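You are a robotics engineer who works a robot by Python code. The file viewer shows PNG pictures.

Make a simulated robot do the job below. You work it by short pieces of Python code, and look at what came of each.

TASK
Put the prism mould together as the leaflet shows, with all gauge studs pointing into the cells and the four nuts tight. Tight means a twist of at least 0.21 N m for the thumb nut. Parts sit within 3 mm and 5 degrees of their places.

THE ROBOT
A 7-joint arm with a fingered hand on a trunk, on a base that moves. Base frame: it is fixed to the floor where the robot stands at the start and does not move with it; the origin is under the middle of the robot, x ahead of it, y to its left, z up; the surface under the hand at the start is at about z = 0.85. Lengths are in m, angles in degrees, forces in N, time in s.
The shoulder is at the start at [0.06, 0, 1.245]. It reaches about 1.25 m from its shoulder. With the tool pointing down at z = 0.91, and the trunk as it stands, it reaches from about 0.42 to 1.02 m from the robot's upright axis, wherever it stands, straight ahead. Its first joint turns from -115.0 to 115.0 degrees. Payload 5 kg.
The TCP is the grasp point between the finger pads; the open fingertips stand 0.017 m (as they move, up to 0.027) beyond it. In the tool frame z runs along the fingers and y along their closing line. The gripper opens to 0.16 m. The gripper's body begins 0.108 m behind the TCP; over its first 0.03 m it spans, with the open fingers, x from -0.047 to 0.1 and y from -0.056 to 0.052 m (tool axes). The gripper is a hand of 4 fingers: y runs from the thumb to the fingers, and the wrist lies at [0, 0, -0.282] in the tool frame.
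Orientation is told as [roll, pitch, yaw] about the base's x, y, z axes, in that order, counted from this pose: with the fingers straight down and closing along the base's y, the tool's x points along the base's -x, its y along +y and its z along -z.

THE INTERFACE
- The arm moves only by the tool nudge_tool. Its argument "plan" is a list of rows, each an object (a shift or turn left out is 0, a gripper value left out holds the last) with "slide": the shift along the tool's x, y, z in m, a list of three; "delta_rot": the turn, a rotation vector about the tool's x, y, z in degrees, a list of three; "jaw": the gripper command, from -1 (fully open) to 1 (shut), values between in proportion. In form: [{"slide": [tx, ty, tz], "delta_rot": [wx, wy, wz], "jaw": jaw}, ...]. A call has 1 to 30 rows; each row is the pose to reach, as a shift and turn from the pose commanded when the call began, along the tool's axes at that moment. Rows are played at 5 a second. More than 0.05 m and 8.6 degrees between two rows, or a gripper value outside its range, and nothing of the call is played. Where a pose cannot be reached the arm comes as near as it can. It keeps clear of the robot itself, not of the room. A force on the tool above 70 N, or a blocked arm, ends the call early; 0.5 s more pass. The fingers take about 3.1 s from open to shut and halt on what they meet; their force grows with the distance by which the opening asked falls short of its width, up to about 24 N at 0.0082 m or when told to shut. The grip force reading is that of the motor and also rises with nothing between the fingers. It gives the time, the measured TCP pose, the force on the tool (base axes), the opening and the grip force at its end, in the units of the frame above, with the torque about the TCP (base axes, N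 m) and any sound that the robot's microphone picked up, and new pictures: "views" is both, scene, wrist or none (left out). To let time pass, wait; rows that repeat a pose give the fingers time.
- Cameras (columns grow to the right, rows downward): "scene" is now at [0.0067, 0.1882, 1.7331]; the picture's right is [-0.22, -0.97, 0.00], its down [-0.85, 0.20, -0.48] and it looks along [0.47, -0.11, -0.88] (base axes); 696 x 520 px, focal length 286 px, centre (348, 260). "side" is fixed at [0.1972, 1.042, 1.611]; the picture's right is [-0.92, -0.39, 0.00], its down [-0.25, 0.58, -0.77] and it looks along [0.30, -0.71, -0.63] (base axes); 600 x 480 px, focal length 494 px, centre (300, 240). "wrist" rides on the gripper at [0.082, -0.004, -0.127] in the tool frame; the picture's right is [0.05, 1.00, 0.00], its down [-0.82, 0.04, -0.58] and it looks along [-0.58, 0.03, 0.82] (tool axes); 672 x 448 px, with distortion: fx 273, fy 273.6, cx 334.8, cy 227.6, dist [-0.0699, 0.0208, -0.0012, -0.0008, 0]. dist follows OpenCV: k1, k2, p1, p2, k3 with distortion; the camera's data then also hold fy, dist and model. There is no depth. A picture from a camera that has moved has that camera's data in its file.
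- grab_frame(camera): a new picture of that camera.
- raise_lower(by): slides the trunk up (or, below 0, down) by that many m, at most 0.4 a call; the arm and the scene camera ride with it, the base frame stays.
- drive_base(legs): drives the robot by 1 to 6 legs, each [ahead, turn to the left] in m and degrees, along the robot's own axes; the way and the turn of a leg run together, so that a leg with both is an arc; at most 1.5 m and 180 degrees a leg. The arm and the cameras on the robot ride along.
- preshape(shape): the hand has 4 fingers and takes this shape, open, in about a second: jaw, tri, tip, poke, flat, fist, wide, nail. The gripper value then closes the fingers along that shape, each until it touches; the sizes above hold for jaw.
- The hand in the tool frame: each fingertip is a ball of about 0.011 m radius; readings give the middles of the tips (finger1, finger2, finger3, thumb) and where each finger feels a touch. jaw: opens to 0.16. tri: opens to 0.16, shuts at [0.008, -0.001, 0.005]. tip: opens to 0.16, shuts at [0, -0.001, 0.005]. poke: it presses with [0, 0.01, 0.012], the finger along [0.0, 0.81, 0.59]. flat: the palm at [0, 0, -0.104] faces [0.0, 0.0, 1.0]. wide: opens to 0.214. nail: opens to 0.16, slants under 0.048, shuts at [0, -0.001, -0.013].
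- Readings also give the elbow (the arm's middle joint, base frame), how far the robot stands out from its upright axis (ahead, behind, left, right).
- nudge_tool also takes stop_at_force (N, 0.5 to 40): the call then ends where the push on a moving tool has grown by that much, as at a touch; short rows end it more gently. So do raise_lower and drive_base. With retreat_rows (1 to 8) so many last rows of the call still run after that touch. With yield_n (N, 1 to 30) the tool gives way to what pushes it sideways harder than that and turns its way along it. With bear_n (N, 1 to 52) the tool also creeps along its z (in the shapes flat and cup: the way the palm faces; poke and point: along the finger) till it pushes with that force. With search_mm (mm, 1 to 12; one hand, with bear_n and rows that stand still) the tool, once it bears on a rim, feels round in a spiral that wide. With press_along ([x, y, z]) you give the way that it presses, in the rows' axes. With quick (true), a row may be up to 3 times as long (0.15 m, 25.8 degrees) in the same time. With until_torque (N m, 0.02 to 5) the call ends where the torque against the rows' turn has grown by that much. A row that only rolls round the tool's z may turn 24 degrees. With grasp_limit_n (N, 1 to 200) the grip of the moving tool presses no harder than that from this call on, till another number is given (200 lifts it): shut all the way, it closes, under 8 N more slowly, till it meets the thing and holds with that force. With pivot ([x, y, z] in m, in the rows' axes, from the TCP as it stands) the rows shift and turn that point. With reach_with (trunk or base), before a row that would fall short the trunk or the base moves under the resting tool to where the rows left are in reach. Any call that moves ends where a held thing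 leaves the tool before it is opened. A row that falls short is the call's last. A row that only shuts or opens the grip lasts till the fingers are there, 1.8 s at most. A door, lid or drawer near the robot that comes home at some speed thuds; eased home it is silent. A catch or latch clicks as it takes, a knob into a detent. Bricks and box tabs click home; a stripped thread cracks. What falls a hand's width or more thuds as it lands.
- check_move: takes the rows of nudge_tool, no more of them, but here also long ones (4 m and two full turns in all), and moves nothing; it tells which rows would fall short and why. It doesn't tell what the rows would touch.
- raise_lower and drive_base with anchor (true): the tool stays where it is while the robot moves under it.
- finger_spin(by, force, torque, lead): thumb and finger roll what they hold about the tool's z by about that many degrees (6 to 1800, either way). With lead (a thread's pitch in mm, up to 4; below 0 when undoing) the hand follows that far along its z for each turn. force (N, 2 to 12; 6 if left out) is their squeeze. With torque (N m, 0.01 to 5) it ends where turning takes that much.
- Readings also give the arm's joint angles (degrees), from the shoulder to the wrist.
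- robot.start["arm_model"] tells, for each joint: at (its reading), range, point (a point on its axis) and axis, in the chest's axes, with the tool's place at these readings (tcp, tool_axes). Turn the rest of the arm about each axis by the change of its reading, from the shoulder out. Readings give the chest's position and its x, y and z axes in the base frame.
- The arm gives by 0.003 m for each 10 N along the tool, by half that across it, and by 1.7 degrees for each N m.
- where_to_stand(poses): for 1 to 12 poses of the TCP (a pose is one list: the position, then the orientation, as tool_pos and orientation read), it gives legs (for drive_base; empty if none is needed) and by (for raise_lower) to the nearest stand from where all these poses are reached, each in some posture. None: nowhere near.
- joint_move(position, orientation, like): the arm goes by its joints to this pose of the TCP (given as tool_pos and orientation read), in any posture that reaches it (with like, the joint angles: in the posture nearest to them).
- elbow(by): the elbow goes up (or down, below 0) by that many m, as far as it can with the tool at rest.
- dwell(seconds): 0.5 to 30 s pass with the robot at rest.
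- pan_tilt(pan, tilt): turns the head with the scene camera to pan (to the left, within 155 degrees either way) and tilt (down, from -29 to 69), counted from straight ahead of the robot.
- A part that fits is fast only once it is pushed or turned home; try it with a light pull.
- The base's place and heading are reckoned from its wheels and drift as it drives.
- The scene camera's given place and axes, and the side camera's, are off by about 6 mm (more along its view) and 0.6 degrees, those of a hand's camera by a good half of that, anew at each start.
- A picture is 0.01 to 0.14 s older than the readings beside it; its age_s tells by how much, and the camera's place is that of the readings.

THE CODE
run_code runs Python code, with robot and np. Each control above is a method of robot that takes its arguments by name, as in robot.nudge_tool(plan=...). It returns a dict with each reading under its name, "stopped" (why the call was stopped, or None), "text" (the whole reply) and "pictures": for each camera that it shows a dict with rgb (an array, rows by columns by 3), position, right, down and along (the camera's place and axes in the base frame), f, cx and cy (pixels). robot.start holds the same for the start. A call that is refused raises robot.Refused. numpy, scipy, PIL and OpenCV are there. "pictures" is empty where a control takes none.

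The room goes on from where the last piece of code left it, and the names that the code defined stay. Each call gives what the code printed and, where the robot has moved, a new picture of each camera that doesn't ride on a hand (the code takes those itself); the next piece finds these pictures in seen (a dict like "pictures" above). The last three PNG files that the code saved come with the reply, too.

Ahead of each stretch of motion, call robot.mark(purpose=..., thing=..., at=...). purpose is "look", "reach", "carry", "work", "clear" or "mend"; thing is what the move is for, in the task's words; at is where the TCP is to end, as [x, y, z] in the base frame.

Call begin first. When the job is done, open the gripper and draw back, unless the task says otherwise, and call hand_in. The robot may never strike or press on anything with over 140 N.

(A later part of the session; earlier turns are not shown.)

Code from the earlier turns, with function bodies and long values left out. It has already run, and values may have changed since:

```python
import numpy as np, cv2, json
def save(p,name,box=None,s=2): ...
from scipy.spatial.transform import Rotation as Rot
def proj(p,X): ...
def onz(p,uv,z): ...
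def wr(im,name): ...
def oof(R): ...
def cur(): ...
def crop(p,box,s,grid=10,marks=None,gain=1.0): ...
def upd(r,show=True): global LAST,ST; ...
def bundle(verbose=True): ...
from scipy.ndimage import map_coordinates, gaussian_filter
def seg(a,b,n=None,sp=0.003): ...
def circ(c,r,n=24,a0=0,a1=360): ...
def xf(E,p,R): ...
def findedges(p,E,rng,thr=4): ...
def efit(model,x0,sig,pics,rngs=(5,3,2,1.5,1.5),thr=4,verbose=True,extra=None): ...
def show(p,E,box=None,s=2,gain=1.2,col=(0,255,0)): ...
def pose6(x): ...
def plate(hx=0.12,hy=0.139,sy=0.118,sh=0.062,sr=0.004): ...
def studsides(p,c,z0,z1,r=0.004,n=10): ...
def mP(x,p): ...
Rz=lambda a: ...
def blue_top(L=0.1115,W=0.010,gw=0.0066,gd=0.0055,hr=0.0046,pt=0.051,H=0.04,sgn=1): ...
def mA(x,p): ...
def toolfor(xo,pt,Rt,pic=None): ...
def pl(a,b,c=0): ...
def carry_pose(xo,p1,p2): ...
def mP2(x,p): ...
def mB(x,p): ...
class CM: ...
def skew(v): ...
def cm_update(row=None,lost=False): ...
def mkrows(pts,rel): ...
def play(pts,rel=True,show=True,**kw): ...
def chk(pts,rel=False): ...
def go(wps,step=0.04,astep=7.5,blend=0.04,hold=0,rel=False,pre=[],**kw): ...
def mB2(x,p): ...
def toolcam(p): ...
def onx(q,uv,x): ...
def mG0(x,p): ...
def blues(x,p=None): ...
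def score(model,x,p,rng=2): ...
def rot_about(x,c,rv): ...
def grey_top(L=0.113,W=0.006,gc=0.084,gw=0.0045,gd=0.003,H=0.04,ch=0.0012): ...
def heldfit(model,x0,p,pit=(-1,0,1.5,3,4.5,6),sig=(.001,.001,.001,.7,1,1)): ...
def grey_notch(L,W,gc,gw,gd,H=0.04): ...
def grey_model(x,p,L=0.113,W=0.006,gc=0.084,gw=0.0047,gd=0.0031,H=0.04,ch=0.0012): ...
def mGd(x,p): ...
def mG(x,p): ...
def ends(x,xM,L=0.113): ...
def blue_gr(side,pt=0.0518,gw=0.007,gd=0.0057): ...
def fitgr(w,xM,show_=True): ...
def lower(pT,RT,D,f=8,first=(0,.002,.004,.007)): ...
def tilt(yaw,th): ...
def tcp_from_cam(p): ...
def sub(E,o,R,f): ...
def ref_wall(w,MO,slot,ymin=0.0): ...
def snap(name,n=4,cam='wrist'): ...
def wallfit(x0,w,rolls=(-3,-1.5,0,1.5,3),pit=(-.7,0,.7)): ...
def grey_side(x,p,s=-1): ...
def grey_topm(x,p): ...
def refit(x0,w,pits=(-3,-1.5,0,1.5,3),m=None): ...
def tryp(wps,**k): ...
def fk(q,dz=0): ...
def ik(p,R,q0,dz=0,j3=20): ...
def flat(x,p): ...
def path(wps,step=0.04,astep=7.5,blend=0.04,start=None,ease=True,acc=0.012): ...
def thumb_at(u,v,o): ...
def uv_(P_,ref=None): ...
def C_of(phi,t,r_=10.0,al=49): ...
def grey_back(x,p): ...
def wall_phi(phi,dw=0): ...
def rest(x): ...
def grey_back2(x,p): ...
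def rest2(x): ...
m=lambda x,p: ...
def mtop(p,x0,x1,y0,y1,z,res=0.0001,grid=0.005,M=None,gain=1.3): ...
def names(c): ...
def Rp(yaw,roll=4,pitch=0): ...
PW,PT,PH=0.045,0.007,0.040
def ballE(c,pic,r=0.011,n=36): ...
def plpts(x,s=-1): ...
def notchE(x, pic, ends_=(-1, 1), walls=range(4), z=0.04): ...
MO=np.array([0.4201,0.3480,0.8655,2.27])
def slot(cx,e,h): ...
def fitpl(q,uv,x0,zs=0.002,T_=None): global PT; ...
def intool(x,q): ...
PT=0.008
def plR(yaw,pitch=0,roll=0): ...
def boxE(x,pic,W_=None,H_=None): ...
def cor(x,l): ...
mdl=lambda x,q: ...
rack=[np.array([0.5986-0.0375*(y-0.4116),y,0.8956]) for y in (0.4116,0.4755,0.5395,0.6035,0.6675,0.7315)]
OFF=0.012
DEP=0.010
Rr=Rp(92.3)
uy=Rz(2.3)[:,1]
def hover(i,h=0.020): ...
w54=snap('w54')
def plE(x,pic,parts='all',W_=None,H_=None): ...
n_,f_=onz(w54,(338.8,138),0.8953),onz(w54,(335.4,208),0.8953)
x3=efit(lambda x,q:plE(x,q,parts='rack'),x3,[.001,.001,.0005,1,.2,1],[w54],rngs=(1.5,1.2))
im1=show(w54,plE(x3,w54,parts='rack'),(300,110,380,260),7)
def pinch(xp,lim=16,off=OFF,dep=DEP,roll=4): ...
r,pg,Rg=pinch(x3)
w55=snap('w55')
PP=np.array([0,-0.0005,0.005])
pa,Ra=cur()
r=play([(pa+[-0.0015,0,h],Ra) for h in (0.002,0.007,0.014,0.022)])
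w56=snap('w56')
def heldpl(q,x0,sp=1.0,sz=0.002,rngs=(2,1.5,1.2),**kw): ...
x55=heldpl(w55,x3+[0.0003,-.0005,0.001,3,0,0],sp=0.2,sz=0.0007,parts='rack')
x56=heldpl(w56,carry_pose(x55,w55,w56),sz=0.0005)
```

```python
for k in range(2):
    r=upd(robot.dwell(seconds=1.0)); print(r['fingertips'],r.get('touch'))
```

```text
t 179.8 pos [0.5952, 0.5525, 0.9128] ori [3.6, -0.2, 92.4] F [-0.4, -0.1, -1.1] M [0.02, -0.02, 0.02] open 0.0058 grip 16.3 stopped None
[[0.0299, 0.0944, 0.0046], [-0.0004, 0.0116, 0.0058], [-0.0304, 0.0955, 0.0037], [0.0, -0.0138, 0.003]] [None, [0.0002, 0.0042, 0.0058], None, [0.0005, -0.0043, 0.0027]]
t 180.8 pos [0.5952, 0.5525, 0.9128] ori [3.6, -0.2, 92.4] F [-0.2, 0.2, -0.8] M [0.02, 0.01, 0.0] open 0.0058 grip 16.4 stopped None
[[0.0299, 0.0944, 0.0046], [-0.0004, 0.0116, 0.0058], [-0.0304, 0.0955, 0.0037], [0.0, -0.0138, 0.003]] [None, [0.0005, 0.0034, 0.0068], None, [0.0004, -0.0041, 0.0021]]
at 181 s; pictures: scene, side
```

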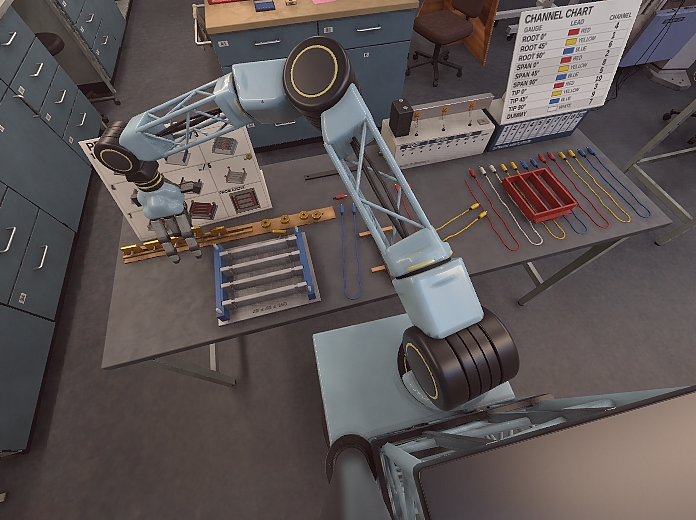

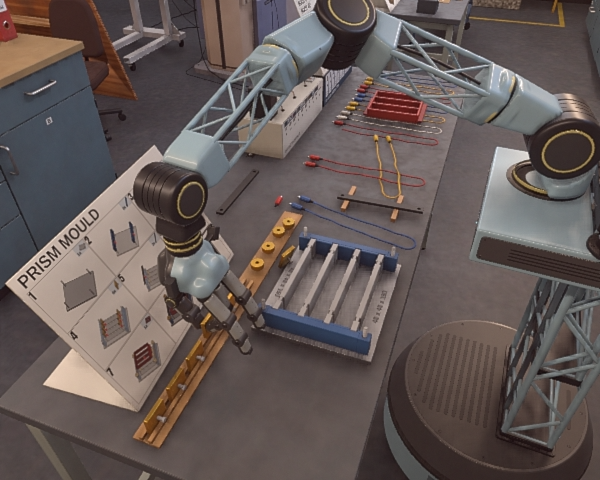

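```python
pT,RT=toolfor(x56,slot(0,-1,0.005),plR(MO[3]),w56); print(pT,oof(RT))
robot.mark(purpose='carry',thing='stud plate',at=(pT-[0,0,0.025]).tolist())
pa,Ra=cur()
r=go([(pa+[-0.006,-0.012,0.058],Ra),(pT+[0.016,0.026,0.028],Rz(8)@RT),(pT,RT)],step=0.035,astep=7.5,blend=0.03)
print(r['fingertips'],r.get('touch'),r['joint angles'])
w57=snap('w57'); save(w57,'a.png',s=2)
```

```text
[0.4347 0.2655 0.9456] [1.5061 0.3711 2.2791]
t 184.9 pos [0.4352, 0.2654, 0.9468] ori [1.5, 0.4, 2.4] F [-0.8, 0.1, -1.9] M [0.02, 0.02, -0.01] open 0.0058 grip 15.7 stopped None
[[0.0299, 0.0944, 0.0046], [-0.0004, 0.0116, 0.0058], [-0.0301, 0.0945, 0.0054], [0.0, -0.0138, 0.003]] [None, [0.0003, 0.0037, 0.006], None, [0.0005, -0.0043, 0.0031]] [16.4, 27.4, 59.2, 132.6, -37.2, 37.9, -22.2]
at 185 s; pictures: scene, side, a.png
```

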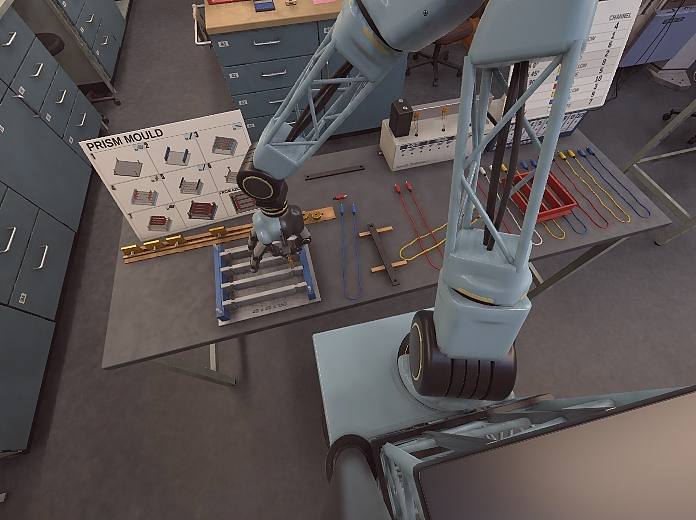

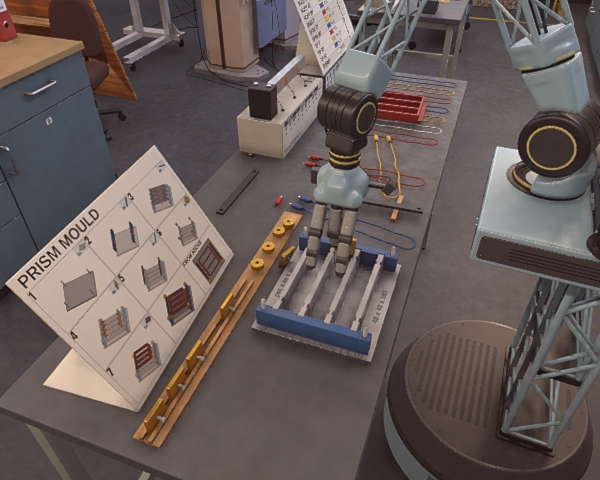

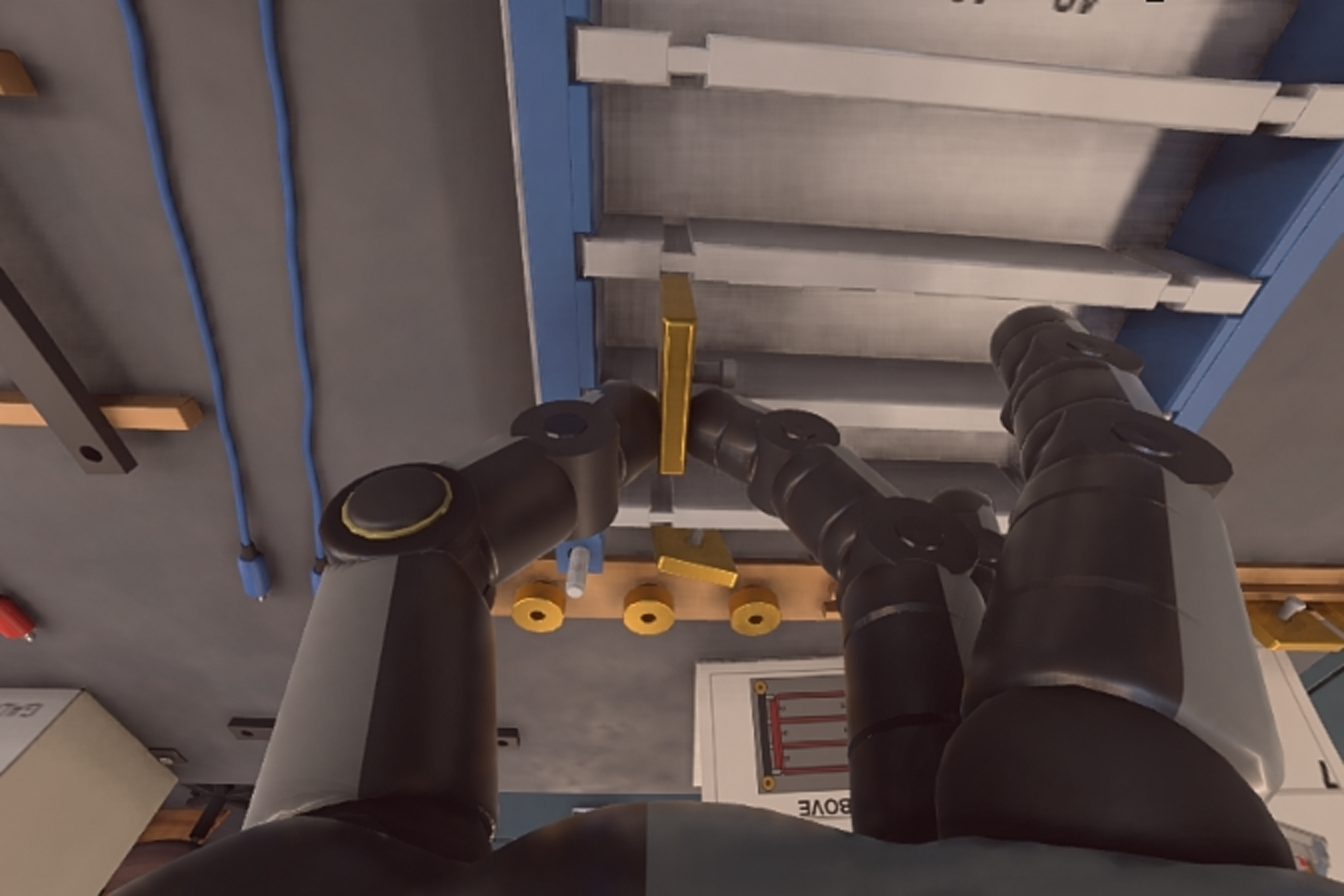

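```python
hp=np.array([(118,420),(158,265),(163,240),(195,228),(228,230),(252,213),(257,202),(285,196),(300,187),(328,188),(328,135),(350,135),(350,177),(372,177),(373,195),(390,202),(423,209),(425,222),(448,246),(465,242),(495,240),(503,235),(496,205),(492,168),(510,150),(537,151),(576,174),(577,195),(621,227),(617,250),(647,400),(672,448),(118,448)])
HM=cv2.fillPoly(np.zeros((448,672),np.uint8),[hp],1)>0
def wallsE(x,pic,z=0.04):
    E=[]
    for i in range(4):
        cx=(-0.078+0.052*i)+x[6+i]; dy=x[10+i]
        for s in (-1,1): E.append(seg([cx+s*.0058,dy-.076,z],[cx+s*.0058,dy+.076,z],sp=.008))
        for e in (-1,1):
            for s in (-1,1):
                E.append(seg([cx+s*.0058,dy+e*.091,z],[cx+s*.0058,dy+e*.106,z],sp=.004))
                E.append(seg([cx+s*.0027,dy+e*.081,z],[cx+s*.0027,dy+e*.087,z],n=3))
                for yy in (.079,.089): E.append(seg([cx+s*.0036,dy+e*yy,z],[cx+s*.0054,dy+e*yy,z],n=2))
            E.append(seg([cx-.004,dy+e*.1122,z],[cx+.004,dy+e*.1122,z],n=4))
    return xf(np.vstack(E),np.array(x[:3]),Rot.from_euler('xyz',[x[4],x[5],x[3]],degrees=True).as_matrix())
WD=np.r_[0.0004,0.0003,-0.0003,-0.0003,0.0004,0,-0.0005,0.0001]
def fitwalls(q,M=None,rngs=(3,2,1.5,1.2),mask=None):
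    q2=dict(q); q2['mask']=HM if mask is None else mask
    M=MO if M is None else M
    return efit(wallsE,np.r_[M[:4],0,0,WD],[.002,.002,.0015,.4,.1,.1]+[.0004]*8,[q2],rngs=rngs)
def relpl(xp,xm):
    R=Rot.from_euler('xyz',[xm[4],xm[5],xm[3]],degrees=True).as_matrix(); po,Ro=pose6(xp)
    print('bottom corners in mould',[(R.T@(po+Ro@[s*PW/2,0,0]-xm[:3])*1000).round(1).tolist() for s in (-1,1)],'rot',Rot.from_matrix(R.T@Ro).as_euler('xyz',degrees=True).round(1))
xm=fitwalls(w57)
x57=heldpl(w57,carry_pose(x56,w56,w57),sz=0.0005,sp=0.5,rngs=(1.5,1.2)); intool(x57,w57); relpl(x57,xm)
wr(show(w57,np.vstack([wallsE(xm,w57),plE(x57,w57)]),(270,0,450,275),4),'a.png')
wr(np.hstack([crop(w57,(315,100,375,170),11,grid=10,gain=1.3),show(w57,np.vstack([wallsE(xm,w57),plE(x57,w57)]),(315,100,375,170),11)]),'b.png')
```

```text
fit [ 0.4225  0.3472  0.8644  2.3343  0.0074 -0.0059  0.0003  0.0001  0.0001 -0.0003  0.0002  0.0002 -0.0005  0.0001] 
 sd [0.0002 0.0003 0.0002 0.0292 0.0842 0.0945 0.0002 0.0002 0.0003 0.0004 0.0003 0.0003 0.0004 0.0004] n 169 med 0.39 inl 0.68
fit [ 0.4237  0.2629  0.9115 -0.358   0.2511  2.3048] 
 sd [0.0003 0.0002 0.0004 0.3187 0.3016 0.2773] n 70 med 0.28 inl 0.79
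top centre in tool [ 0.0115 -0.0006 -0.0057] axes [[-1.0, -0.002, -0.002], [-0.003, 0.999, 0.032], [0.002, 0.032, -0.999]]
bottom corners in mould [[-24.7, -84.2, 47.2], [20.3, -84.2, 46.9]] rot [-0.4  0.3 -0. ]
at 185 s; pictures: a.png, b.png
```

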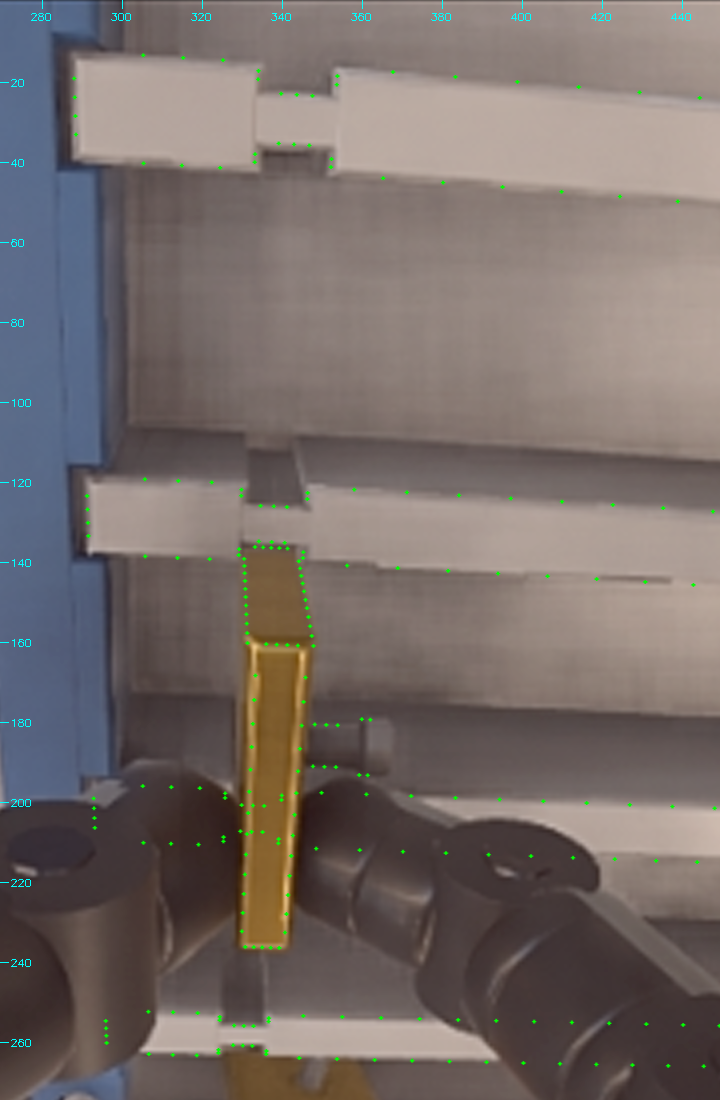

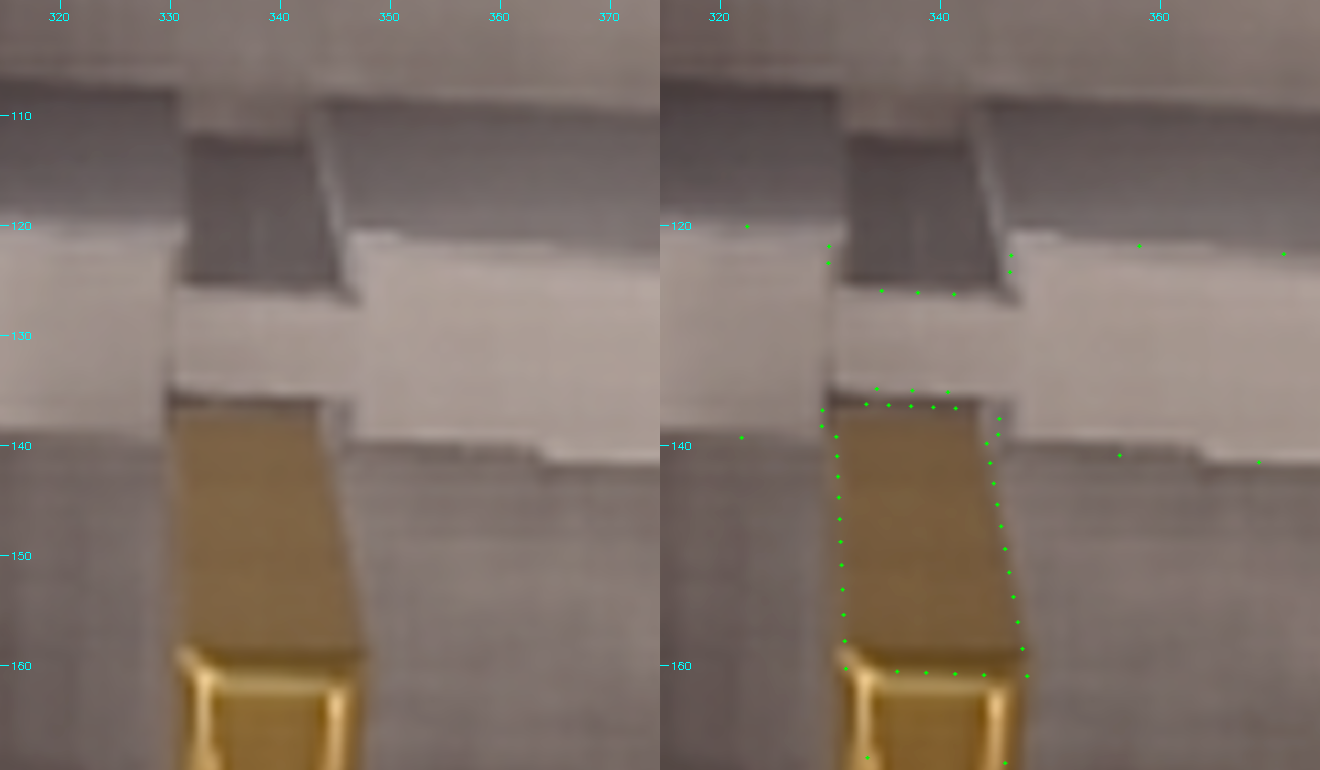

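```python
def slotframe(xm,c,e,flip=False):
    R=Rz(xm[3]); sg=(1 if e<0 else -1)*(-1 if flip else 1); i,j=(c,c+1) if sg>0 else (c+1,c)
    wc=lambda k:np.array([-0.078+0.052*k+xm[6+k],e*0.084+xm[10+k],0.04])
    n=wc(i)+[sg*.003,0,0]; f_=wc(j)-[sg*.003,0,0]; d=R@(f_-n)
    return xm[:3]+R@n,np.degrees(np.arctan2(d[1],d[0])),np.linalg.norm(d)
def insert(xp,q,xm,c,e,D=0.020,flip=False,f=4):
    o,yaw,gap=slotframe(xm,c,e); print('gap',round(gap,4),'yaw',round(yaw,2)); Rs=Rz(yaw); mid=(gap-PW)/2
    def at(u,h,tl):
        Rw=plR(yaw,-tl); return toolfor(xp,o+Rs@[u,0,h]+Rw@[PW/2,0,0],Rw,q)
    seq=[(.0013,.003,3),(.0013,.0005,5),(.0013,-.0022,5),(-.0002,-.0025,5),(-.0002,-.0045,4),(0,-.0065,2),(mid*.7,-.009,.5),(mid,-.013,0),(mid,-.017,0),(mid,-D,0)]
    r=play([at(*s) for s in seq],stop_at_force=f)
    print('short by',(cur()[0]-at(*seq[-1])[0]).round(4),r['fingertips'],r.get('touch')); return r,at
r,at=insert(x57,w57,xm,1,-1)
w58=snap('w58'); wr(np.hstack([crop(w57,(280,90,400,250),5.5,gain=1.3),crop(w58,(280,90,400,250),5.5,gain=1.3)]),'a.png')
```

```text
gap 0.046 yaw 1.47
t 187.5 pos [0.4369, 0.2658, 0.9189] ori [1.8, -0.1, 1.5] F [0.3, 0.6, -0.7] M [-0.01, 0.01, 0.01] open 0.0058 grip 16.0 stopped None
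short by [-0.0006  0.0016  0.0001] [[0.0299, 0.0944, 0.0046], [-0.0004, 0.0116, 0.0058], [-0.0301, 0.0945, 0.0054], [0.0, -0.0138, 0.003]] [None, [0.0, 0.0039, 0.0062], None, [-0.0003, -0.0039, 0.0037]]
at 188 s; pictures: scene, side, a.png
```

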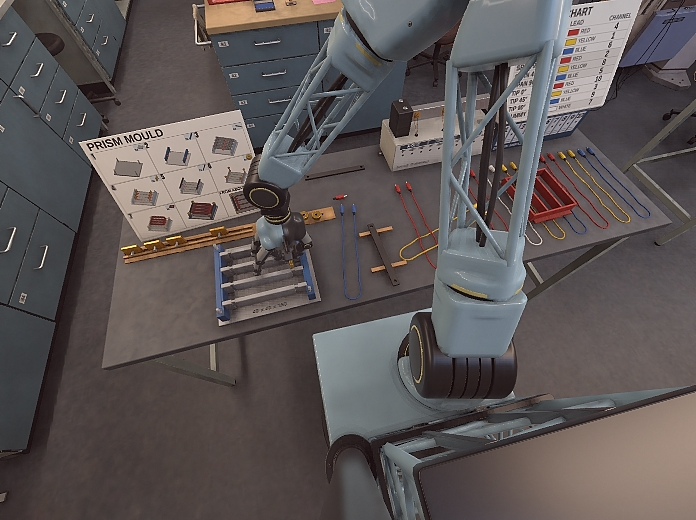

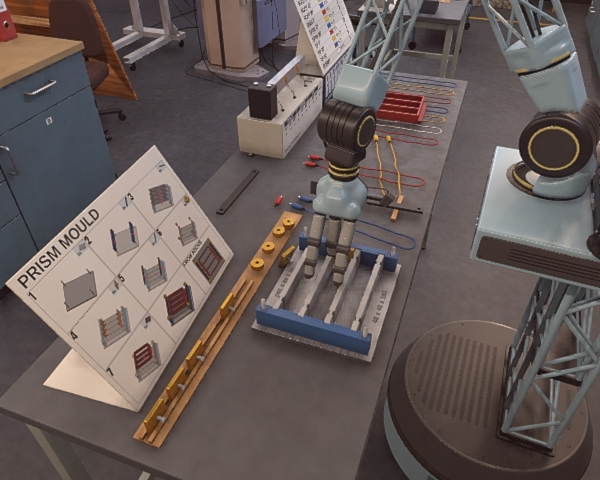

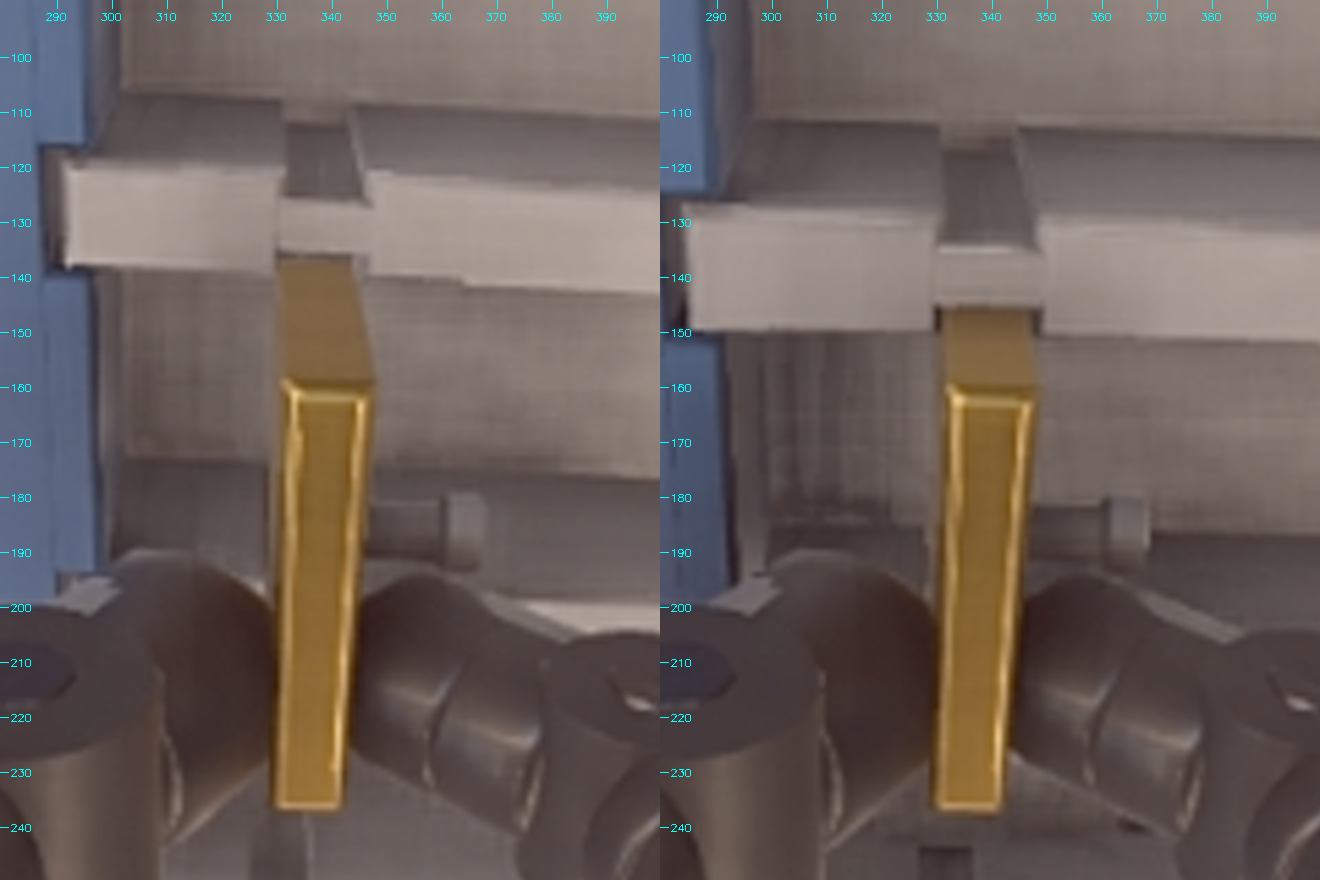

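```python
def release():
    pa,Ra=cur()
    robot.mark(purpose='clear',thing='stud plate',at=(pa+[0,0,0.02]).tolist())
    return play([(pa,Ra,0.016),(pa+[0,0,0.002],Ra,0.024),(pa+[0,0,0.008],Ra,0.026),(pa+[0,0,0.02],Ra,0.026)])
r=release(); print(r['fingertips'])
w59=snap('w59'); xm2=fitwalls(w59,xm)
def seatE(xm,c,e,q):
    o,yaw,gap=slotframe(xm,c,e); return np.r_[o+Rz(yaw)@[gap/2,0,-0.04],0,0,yaw]
xs=seatE(xm2,1,-1,w59)
wr(np.hstack([crop(w59,(280,90,400,250),5.5,gain=1.3),show(w59,plE(xs,w59,parts='rack'),(280,90,400,250),5.5)]),'a.png')
```

```text
t 189.6 pos [0.4382, 0.2661, 0.938] ori [1.8, -0.2, 1.5] F [0.5, 0.6, 0.4] M [-0.01, 0.04, -0.02] open 0.0255 grip 0.2 stopped None
[[0.0301, 0.1234, -0.0132], [0.0001, 0.0225, 0.0059], [-0.0292, 0.1156, -0.0073], [0.0002, -0.0254, 0.0039]]
fit [ 0.4232  0.3482  0.8631  2.2646  0.0847 -0.0057  0.0003  0.0003 -0.0002 -0.0003  0.0001  0.0003 -0.0005  0.0001] 
 sd [0.0002 0.0003 0.0002 0.0313 0.0801 0.0926 0.0002 0.0002 0.0003 0.0004 0.0003 0.0003 0.0004 0.0004] n 163 med 0.41 inl 0.66
at 190 s; pictures: scene, side, a.png
```

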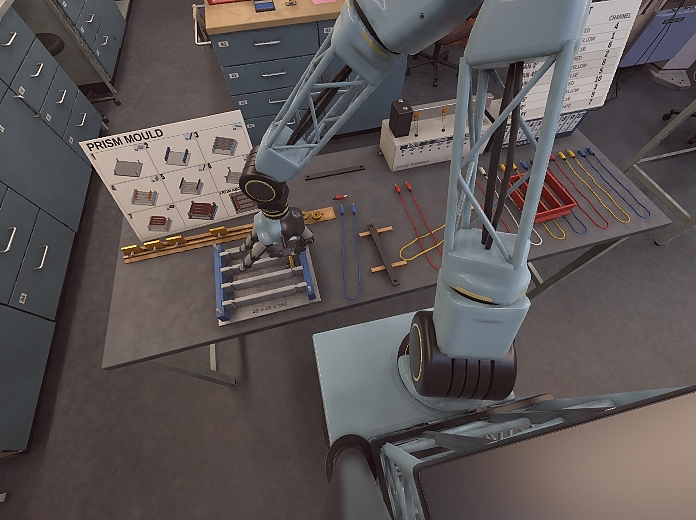

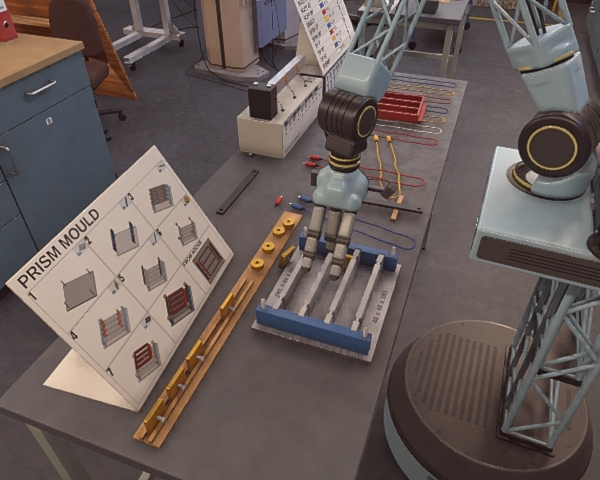

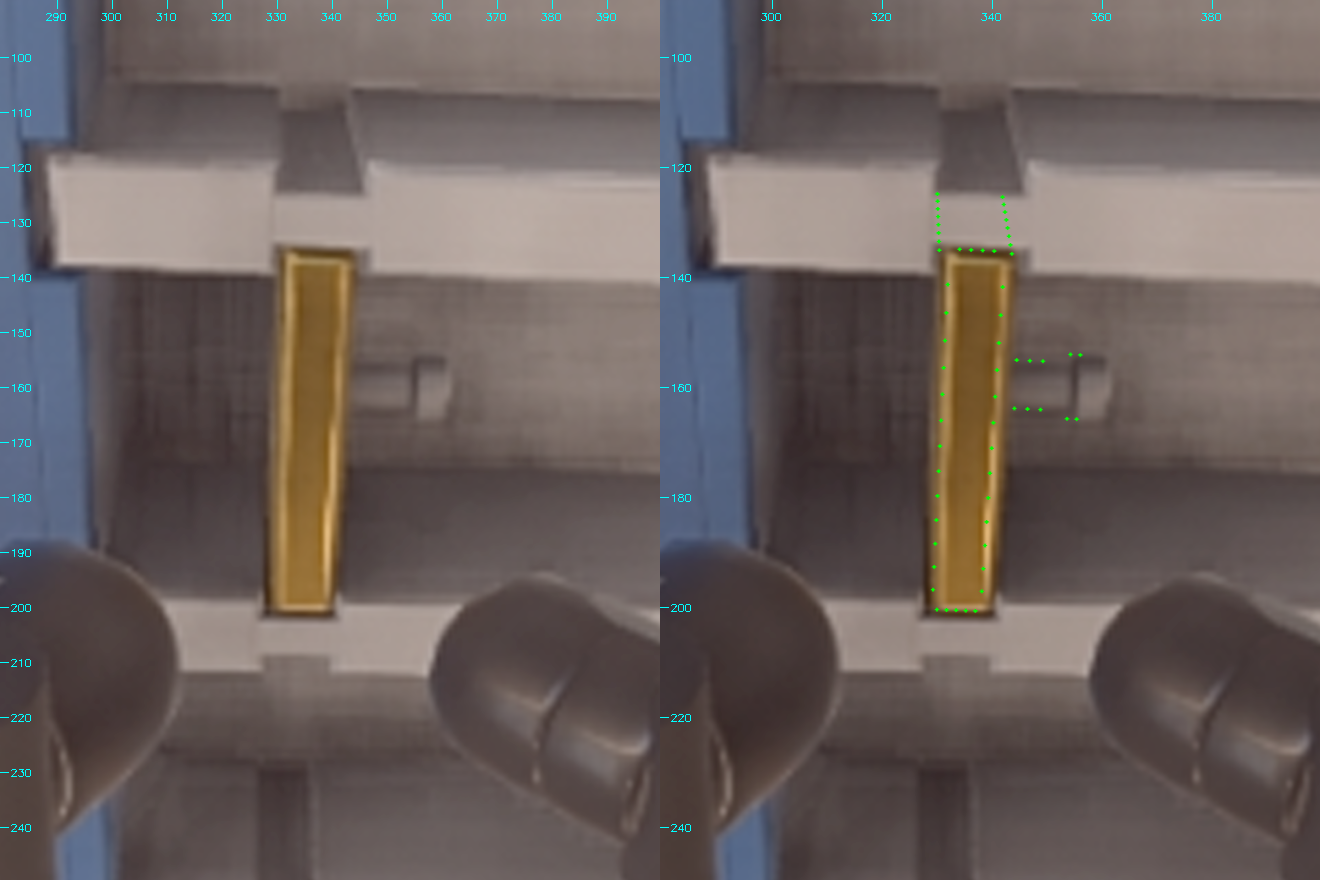

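```python
MO=np.array([0.4228,0.3476,0.8642,2.3]); RM=Rz(MO[3]); WD=xm2[6:].copy()
def gscore(q,E):
    if 'f32' not in q: q['f32']=gaussian_filter(q['rgb'].astype(np.float32),(0.5,0.5,0))
    uv=proj(q,E[:,:3]); t=proj(q,E[:,:3]+E[:,3:]*1e-4)-uv; t/=np.linalg.norm(t,axis=1)[:,None]; n=np.c_[-t[:,1],t[:,0]]*0.7
    g=lambda u:np.stack([map_coordinates(q['f32'][...,c],[u[:,1],u[:,0]],order=1,mode='nearest') for c in range(3)],-1)
    return np.sqrt(np.linalg.norm(g(uv+n)-g(uv-n),axis=1)).mean()
def rackfit(q,c,rng=0.003):
    best=max(((gscore(q,plE(np.r_[c+[dx,dy,-PH],0.7,0,92.3],q,parts='rack')),dx,dy) for dx in np.arange(-rng,rng+1e-6,.0003) for dy in np.arange(-rng,rng+1e-6,.0004)))
    return efit(lambda x,q:plE(x,q,parts='rack'),np.r_[c+[best[1],best[2],-PH],0.7,0,92.3],[.001,.001,.0005,1,.2,.7],[q],rngs=(1.5,1.2))
rack=[np.array([0.5996-0.0375*(y-0.4116),y,0.8953]) for y in (0.4116,0.476,0.540,0.604,0.668,0.732)]
def toplate(i,name):
    pa,Ra=cur(); h=hover(i)
    robot.mark(purpose='reach',thing='stud plate',at=hover(i,-DEP).tolist())
    r=go([(pa+[0.008,0.012,0.03],Ra,0.026),(h+[-0.015,-0.022,0.05],Rp(92.3+(-7 if oof(Ra)[2]%360<92 else 7)),0.026),(h,Rr,0.026)],step=0.045,astep=8.3,blend=0.03)
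    q=snap(name); x=rackfit(q,rack[i]); wr(show(q,plE(x,q,parts='rack'),(280,100,400,250),6),'a.png'); print(r['joint angles']); return q,x
w60,x4=toplate(3,'w60')
```

```text
t 193.5 pos [0.5914, 0.6149, 0.92] ori [4.2, 0.1, 92.4] F [-0.1, 1.0, 0.9] M [-0.01, 0.02, -0.01] open 0.0256 grip 0.1 stopped None
fit [ 0.5922  0.6039  0.8553  1.3423  0.0621 92.4573] 
 sd [0.0003 0.0002 0.0004 0.4704 0.1873 0.2639] n 52 med 0.18 inl 0.96
[-17.9, 67.5, 63.5, 71.4, -55.0, 75.5, -103.8]
at 194 s; pictures: scene, side, a.png
```

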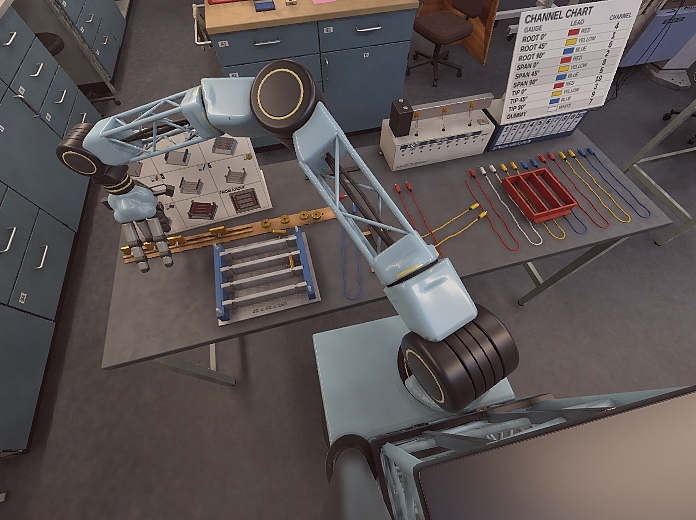

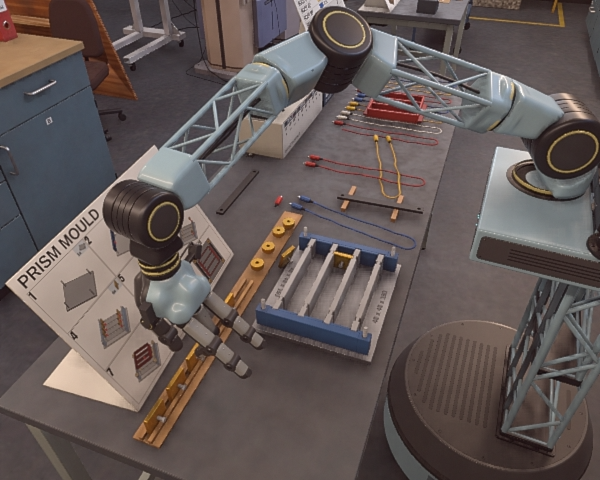

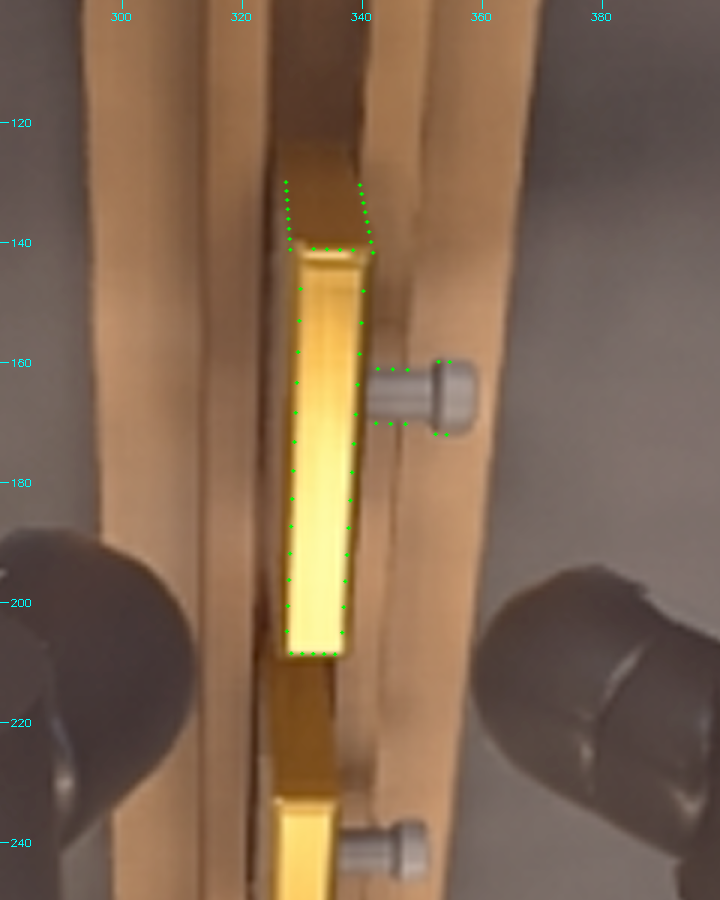

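```python
CELL=(-0.052,0,0.052)
def fromtool(q,tc=(0.0115,-0.0006,-0.0052),rl=3.0):
    Rl=np.diag([-1.,1,-1])@Rot.from_euler('x',-rl,degrees=True).as_matrix(); Ro=q['Rt']@Rl
    return np.r_[q['tcp']+q['Rt']@np.array(tc)-Ro@[0,0,PH],Rot.from_matrix(Ro).as_euler('xyz',degrees=True)]
def hoverfit(q,x0,c,e,flip=False):
    xm=fitwalls(q,rngs=(4,3,2,1.5,1.2))
    po,Ro=pose6(x0); tc=po+Ro@[0,0,PH-0.01]
    def var(dr,dy):
        R2=Ro@Rot.from_euler('x',dr,degrees=True).as_matrix(); return np.r_[tc+Ro[:,1]*dy-R2@[0,0,PH-0.01],Rot.from_matrix(R2).as_euler('xyz',degrees=True)]
    x1=max((var(dr,dy) for dr in np.arange(-7,7.1,1) for dy in np.arange(-.0009,.00091,.0003)),key=lambda x:gscore(q,plE(x,q)))
    x=heldpl(q,x1,sz=0.0004,sp=0.5,rngs=(1.5,1.2)); intool(x,q); relpl(x,xm)
    E=np.vstack([wallsE(xm,q),plE(x,q)])
    wr(show(q,E,(270,0,450,275),4),'a.png'); wr(np.hstack([crop(q,(315,100,375,170),11,grid=10,gain=1.3),show(q,E,(315,100,375,170),11)]),'b.png')
    return x,xm
def takeplate(x,c,e,n1,n2,**kw):
    r,pg,Rg=pinch(x,**kw); q=snap(n1)
    xr=heldpl(q,x+[0,-.0003,0.0005,0,0,0],sp=0.2,sz=0.0007,parts='rack',rngs=(3,2,1.5,1.2)); intool(xr,q)
    wr(show(q,plE(xr,q),(300,120,390,250),6),'c.png')
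    if not r.get('touch') or r['opening']<0.003 or r['opening']>0.009: raise RuntimeError('bad grip')
    yaw=MO[3]+(0 if e<0 else 180)
    pT,RT=toolfor(xr,slot(CELL[c],e,0.006),plR(yaw),q); pa,Ra=cur()
    robot.mark(purpose='carry',thing='stud plate',at=(pT-[0,0,0.026]).tolist())
    d=(pa-pT)*[1,1,0]; d/=np.linalg.norm(d)
    r=go([(pa+[0,0,0.03],Ra),(pa-d*0.02+[0,0,0.082],Rz(4*e)@Ra),(pT+d*0.025+[0,0,0.026],Rz(-8*e)@RT),(pT,RT)],step=0.035,astep=7.5,blend=0.02)
    print(r['fingertips'],r.get('touch'),r['joint angles'])
    q2=snap(n2)
    if r['stopped']: save(q2,'a.png'); raise RuntimeError(r['stopped'])
    return (q2,)+hoverfit(q2,carry_pose(xr,q,q2),c,e)
w62,x62,xm=takeplate(x4,2,-1,'w61','w62')
```

```text
t 196.7 pos [0.5918, 0.6167, 0.8904] ori [4.2, 0.1, 92.4] F [-0.4, -0.1, 0.8] M [-0.02, 0.0, 0.02] open 0.0038 grip 15.5 stopped None
[[0.0296, 0.1101, -0.0035], [0.0001, 0.0121, 0.0063], [-0.0292, 0.1087, -0.0029], [-0.0002, -0.0143, 0.0043]] [None, [0.0002, 0.0039, 0.0044], None, [-0.0001, -0.0036, 0.0049]]
fit [ 0.5932  0.6037  0.8553 -0.1007  0.1141 92.4643] 
 sd [0.0004 0.0003 0.0004 0.6191 0.1832 0.2925] n 56 med 0.22 inl 0.73
top centre in tool [ 0.0125 -0.0004 -0.0062] axes [[-1.0, 0.001, -0.0], [0.001, 0.997, 0.074], [0.0, 0.074, -0.997]]
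t 201.0 pos [0.4918, 0.2673, 0.944] ori [3.9, 0.0, 2.3] F [0.5, 0.3, -1.4] M [0.05, -0.01, 0.0] open 0.0039 grip 15.6 stopped None
[[0.0299, 0.0963, 0.0038], [0.0003, 0.0107, 0.0058], [-0.0294, 0.094, 0.0038], [-0.0002, -0.0143, 0.0043]] [None, [-0.0001, 0.0043, 0.005], None, [0.0, -0.0045, 0.0034]] [18.7, 32.0, 58.5, 127.0, -38.9, 39.3, -26.0]
fit [ 0.4221  0.3486  0.865   2.3531  0.0316 -0.0129  0.0003  0.0001 -0.0007  0.0004  0.0001  0.0003 -0.0005  0.0001] 
 sd [0.0002 0.0003 0.0002 0.0273 0.0805 0.0935 0.0004 0.0002 0.0002 0.0003 0.0004 0.0003 0.0003 0.0004] n 177 med 0.28 inl 0.74
fit [ 0.4787  0.2664  0.9107  0.2664 -0.5805  1.6606] 
 sd [0.0002 0.0002 0.0003 0.3131 0.2361 0.2733] n 67 med 0.22 inl 0.84
top centre in tool [ 0.0124 -0.0002 -0.0061] axes [[-1.0, -0.014, -0.01], [-0.014, 0.998, 0.065], [0.009, 0.065, -0.998]]
bottom corners in mould [[30.7, -84.1, 45.5], [75.7, -84.7, 45.9]] rot [ 0.2 -0.6 -0.7]
at 201 s; pictures: scene, side, c.png, a.png, b.png
```

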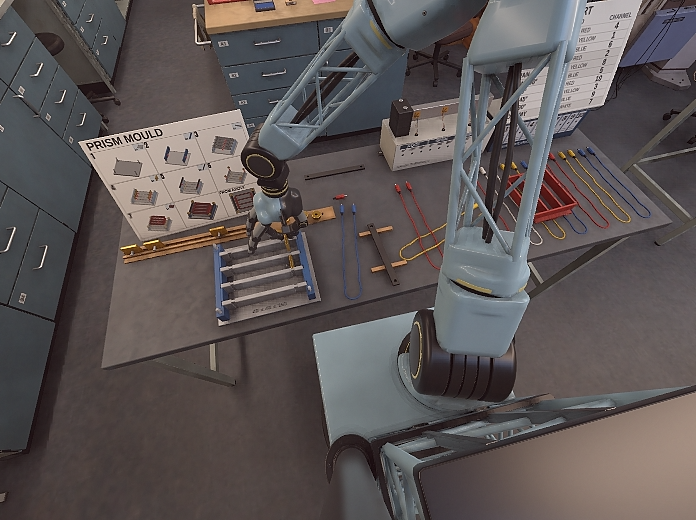

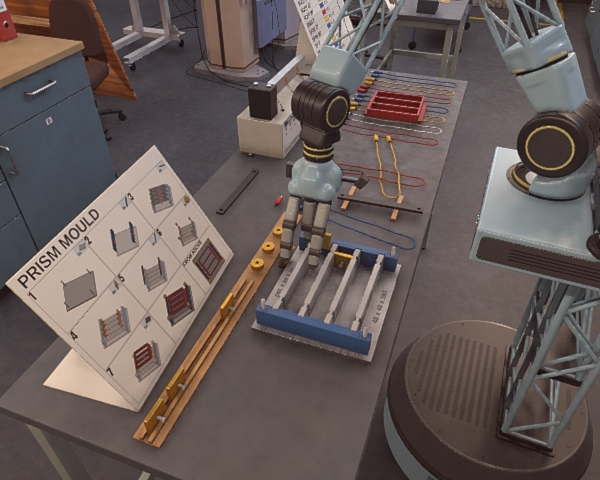

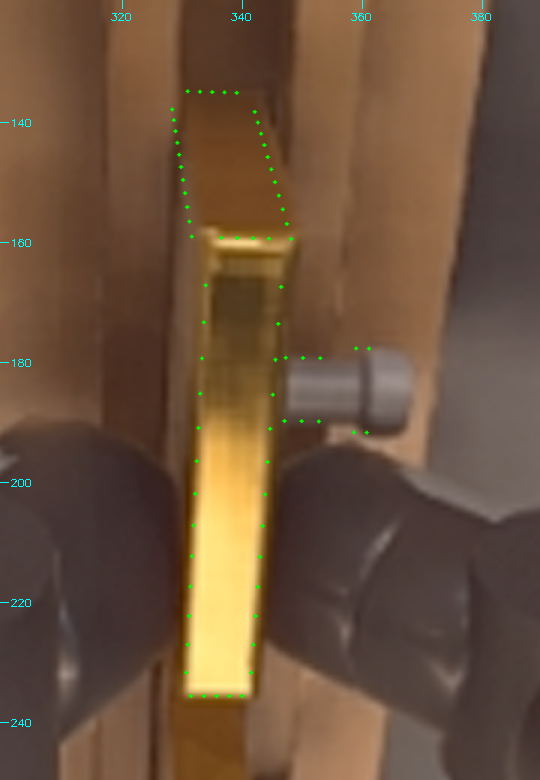

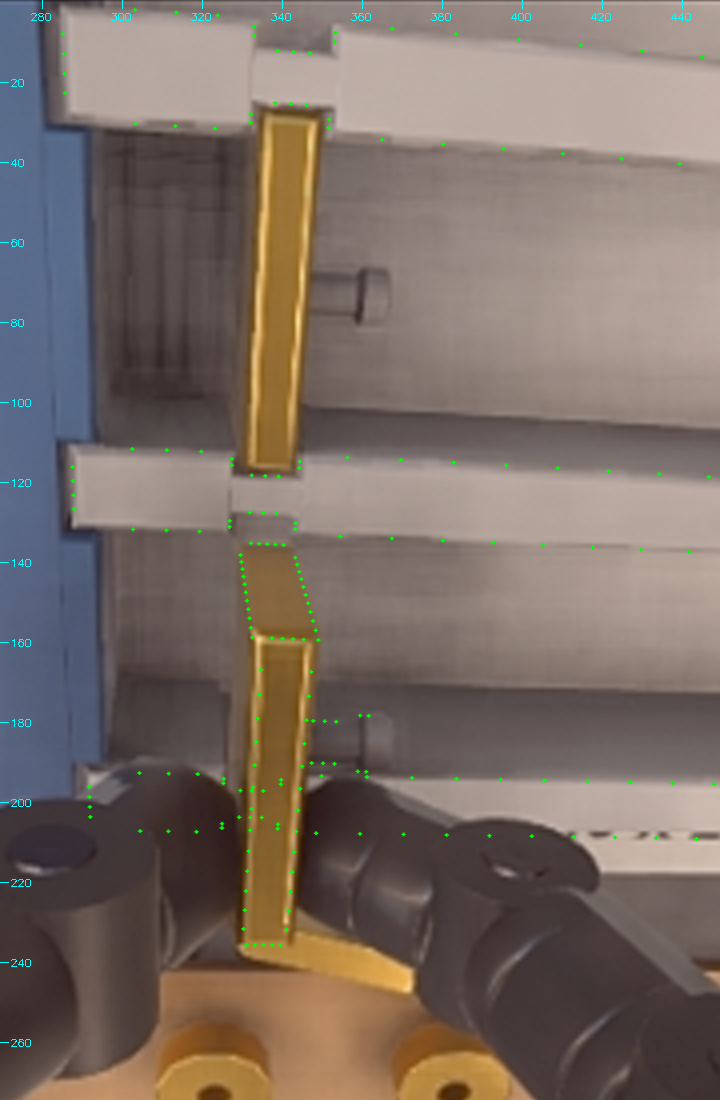

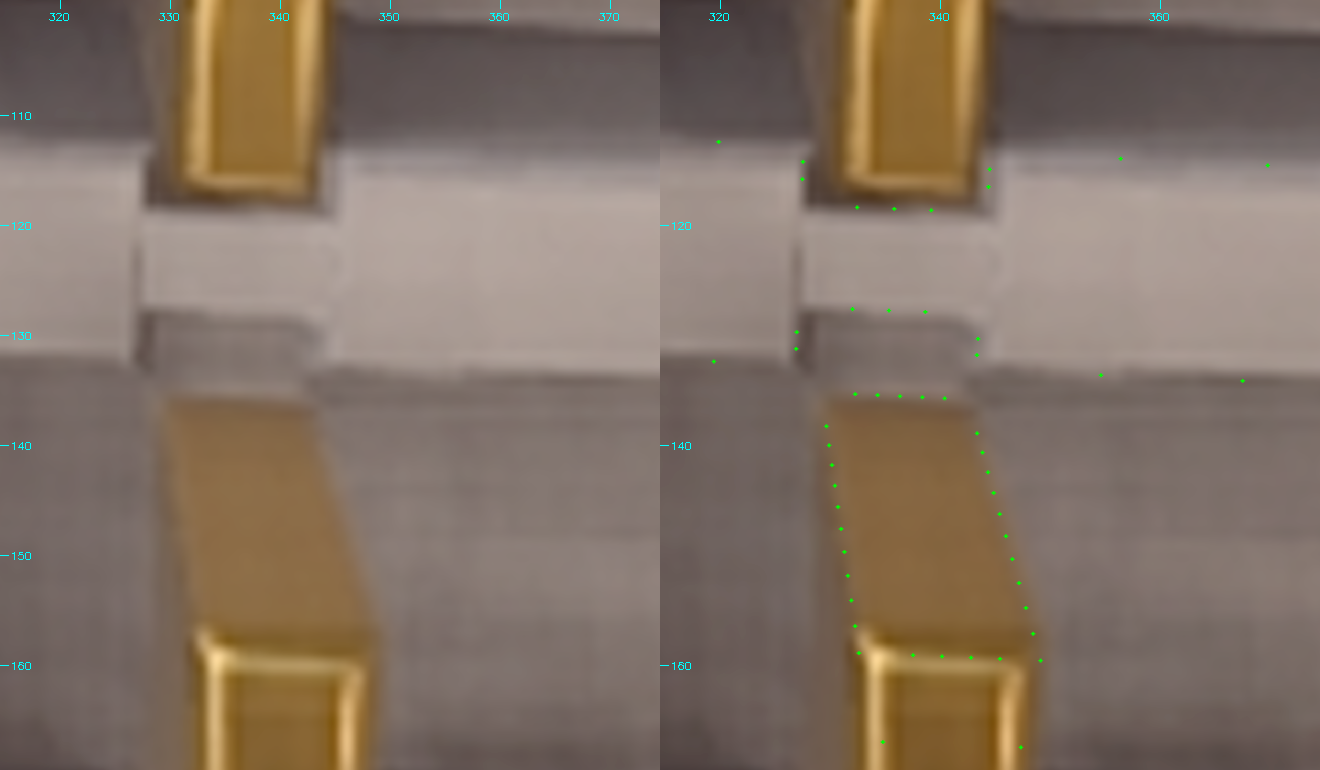

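```python
def putplate(x,q,xm,c,e,n1,n2,D=0.0185,flip=False):
    r,at=insert(x,q,xm,c,e,D,flip); q1=snap(n1)
    x1=carry_pose(x,q,q1); s1=gscore(q1,plE(x1,q1,parts='rack')); s0=gscore(q,plE(x,q,parts='rack')); print('in-hand match',s0,s1)
    a=show(q1,plE(x1,q1,parts='rack'),(290,100,390,250),5)
    if r['stopped'] or s1<0.8*s0: wr(a,'a.png'); print('NOT RELEASED'); return at
    release(); q2=snap(n2); xm2=fitwalls(q2,xm); xs=seatE(xm2,c,e,q2)
    if flip: xs[5]+=0
    wr(np.hstack([a,crop(q2,(290,100,390,250),5,gain=1.3),show(q2,plE(xs,q2,parts='rack'),(290,100,390,250),5)]),'a.png'); return at
at=putplate(x62,w62,xm,2,-1,'w63','w64')
```

```text
gap 0.047 yaw 3.03
t 202.8 pos [0.4868, 0.2672, 0.9389] ori [3.9, -3.6, 3.6] F [0.8, -0.3, -0.6] M [0.03, 0.05, -0.08] open 0.0041 grip 15.4 stopped stopped in row 7: the force on the tool changed by as much as was asked; the commanded pose now lies on the row's line, as far along as the tool got
short by [-0.0028 -0.0008  0.0185] [[0.0299, 0.0963, 0.0038], [-0.0001, 0.0124, 0.0057], [-0.0294, 0.094, 0.0038], [-0.0002, -0.0143, 0.0043]] [None, [-0.0002, 0.0048, 0.0048], None, [0.0007, -0.0042, 0.004]]
in-hand match 5.8350143 5.2456574
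NOT RELEASED
at 203 s; pictures: scene, side, a.png
```

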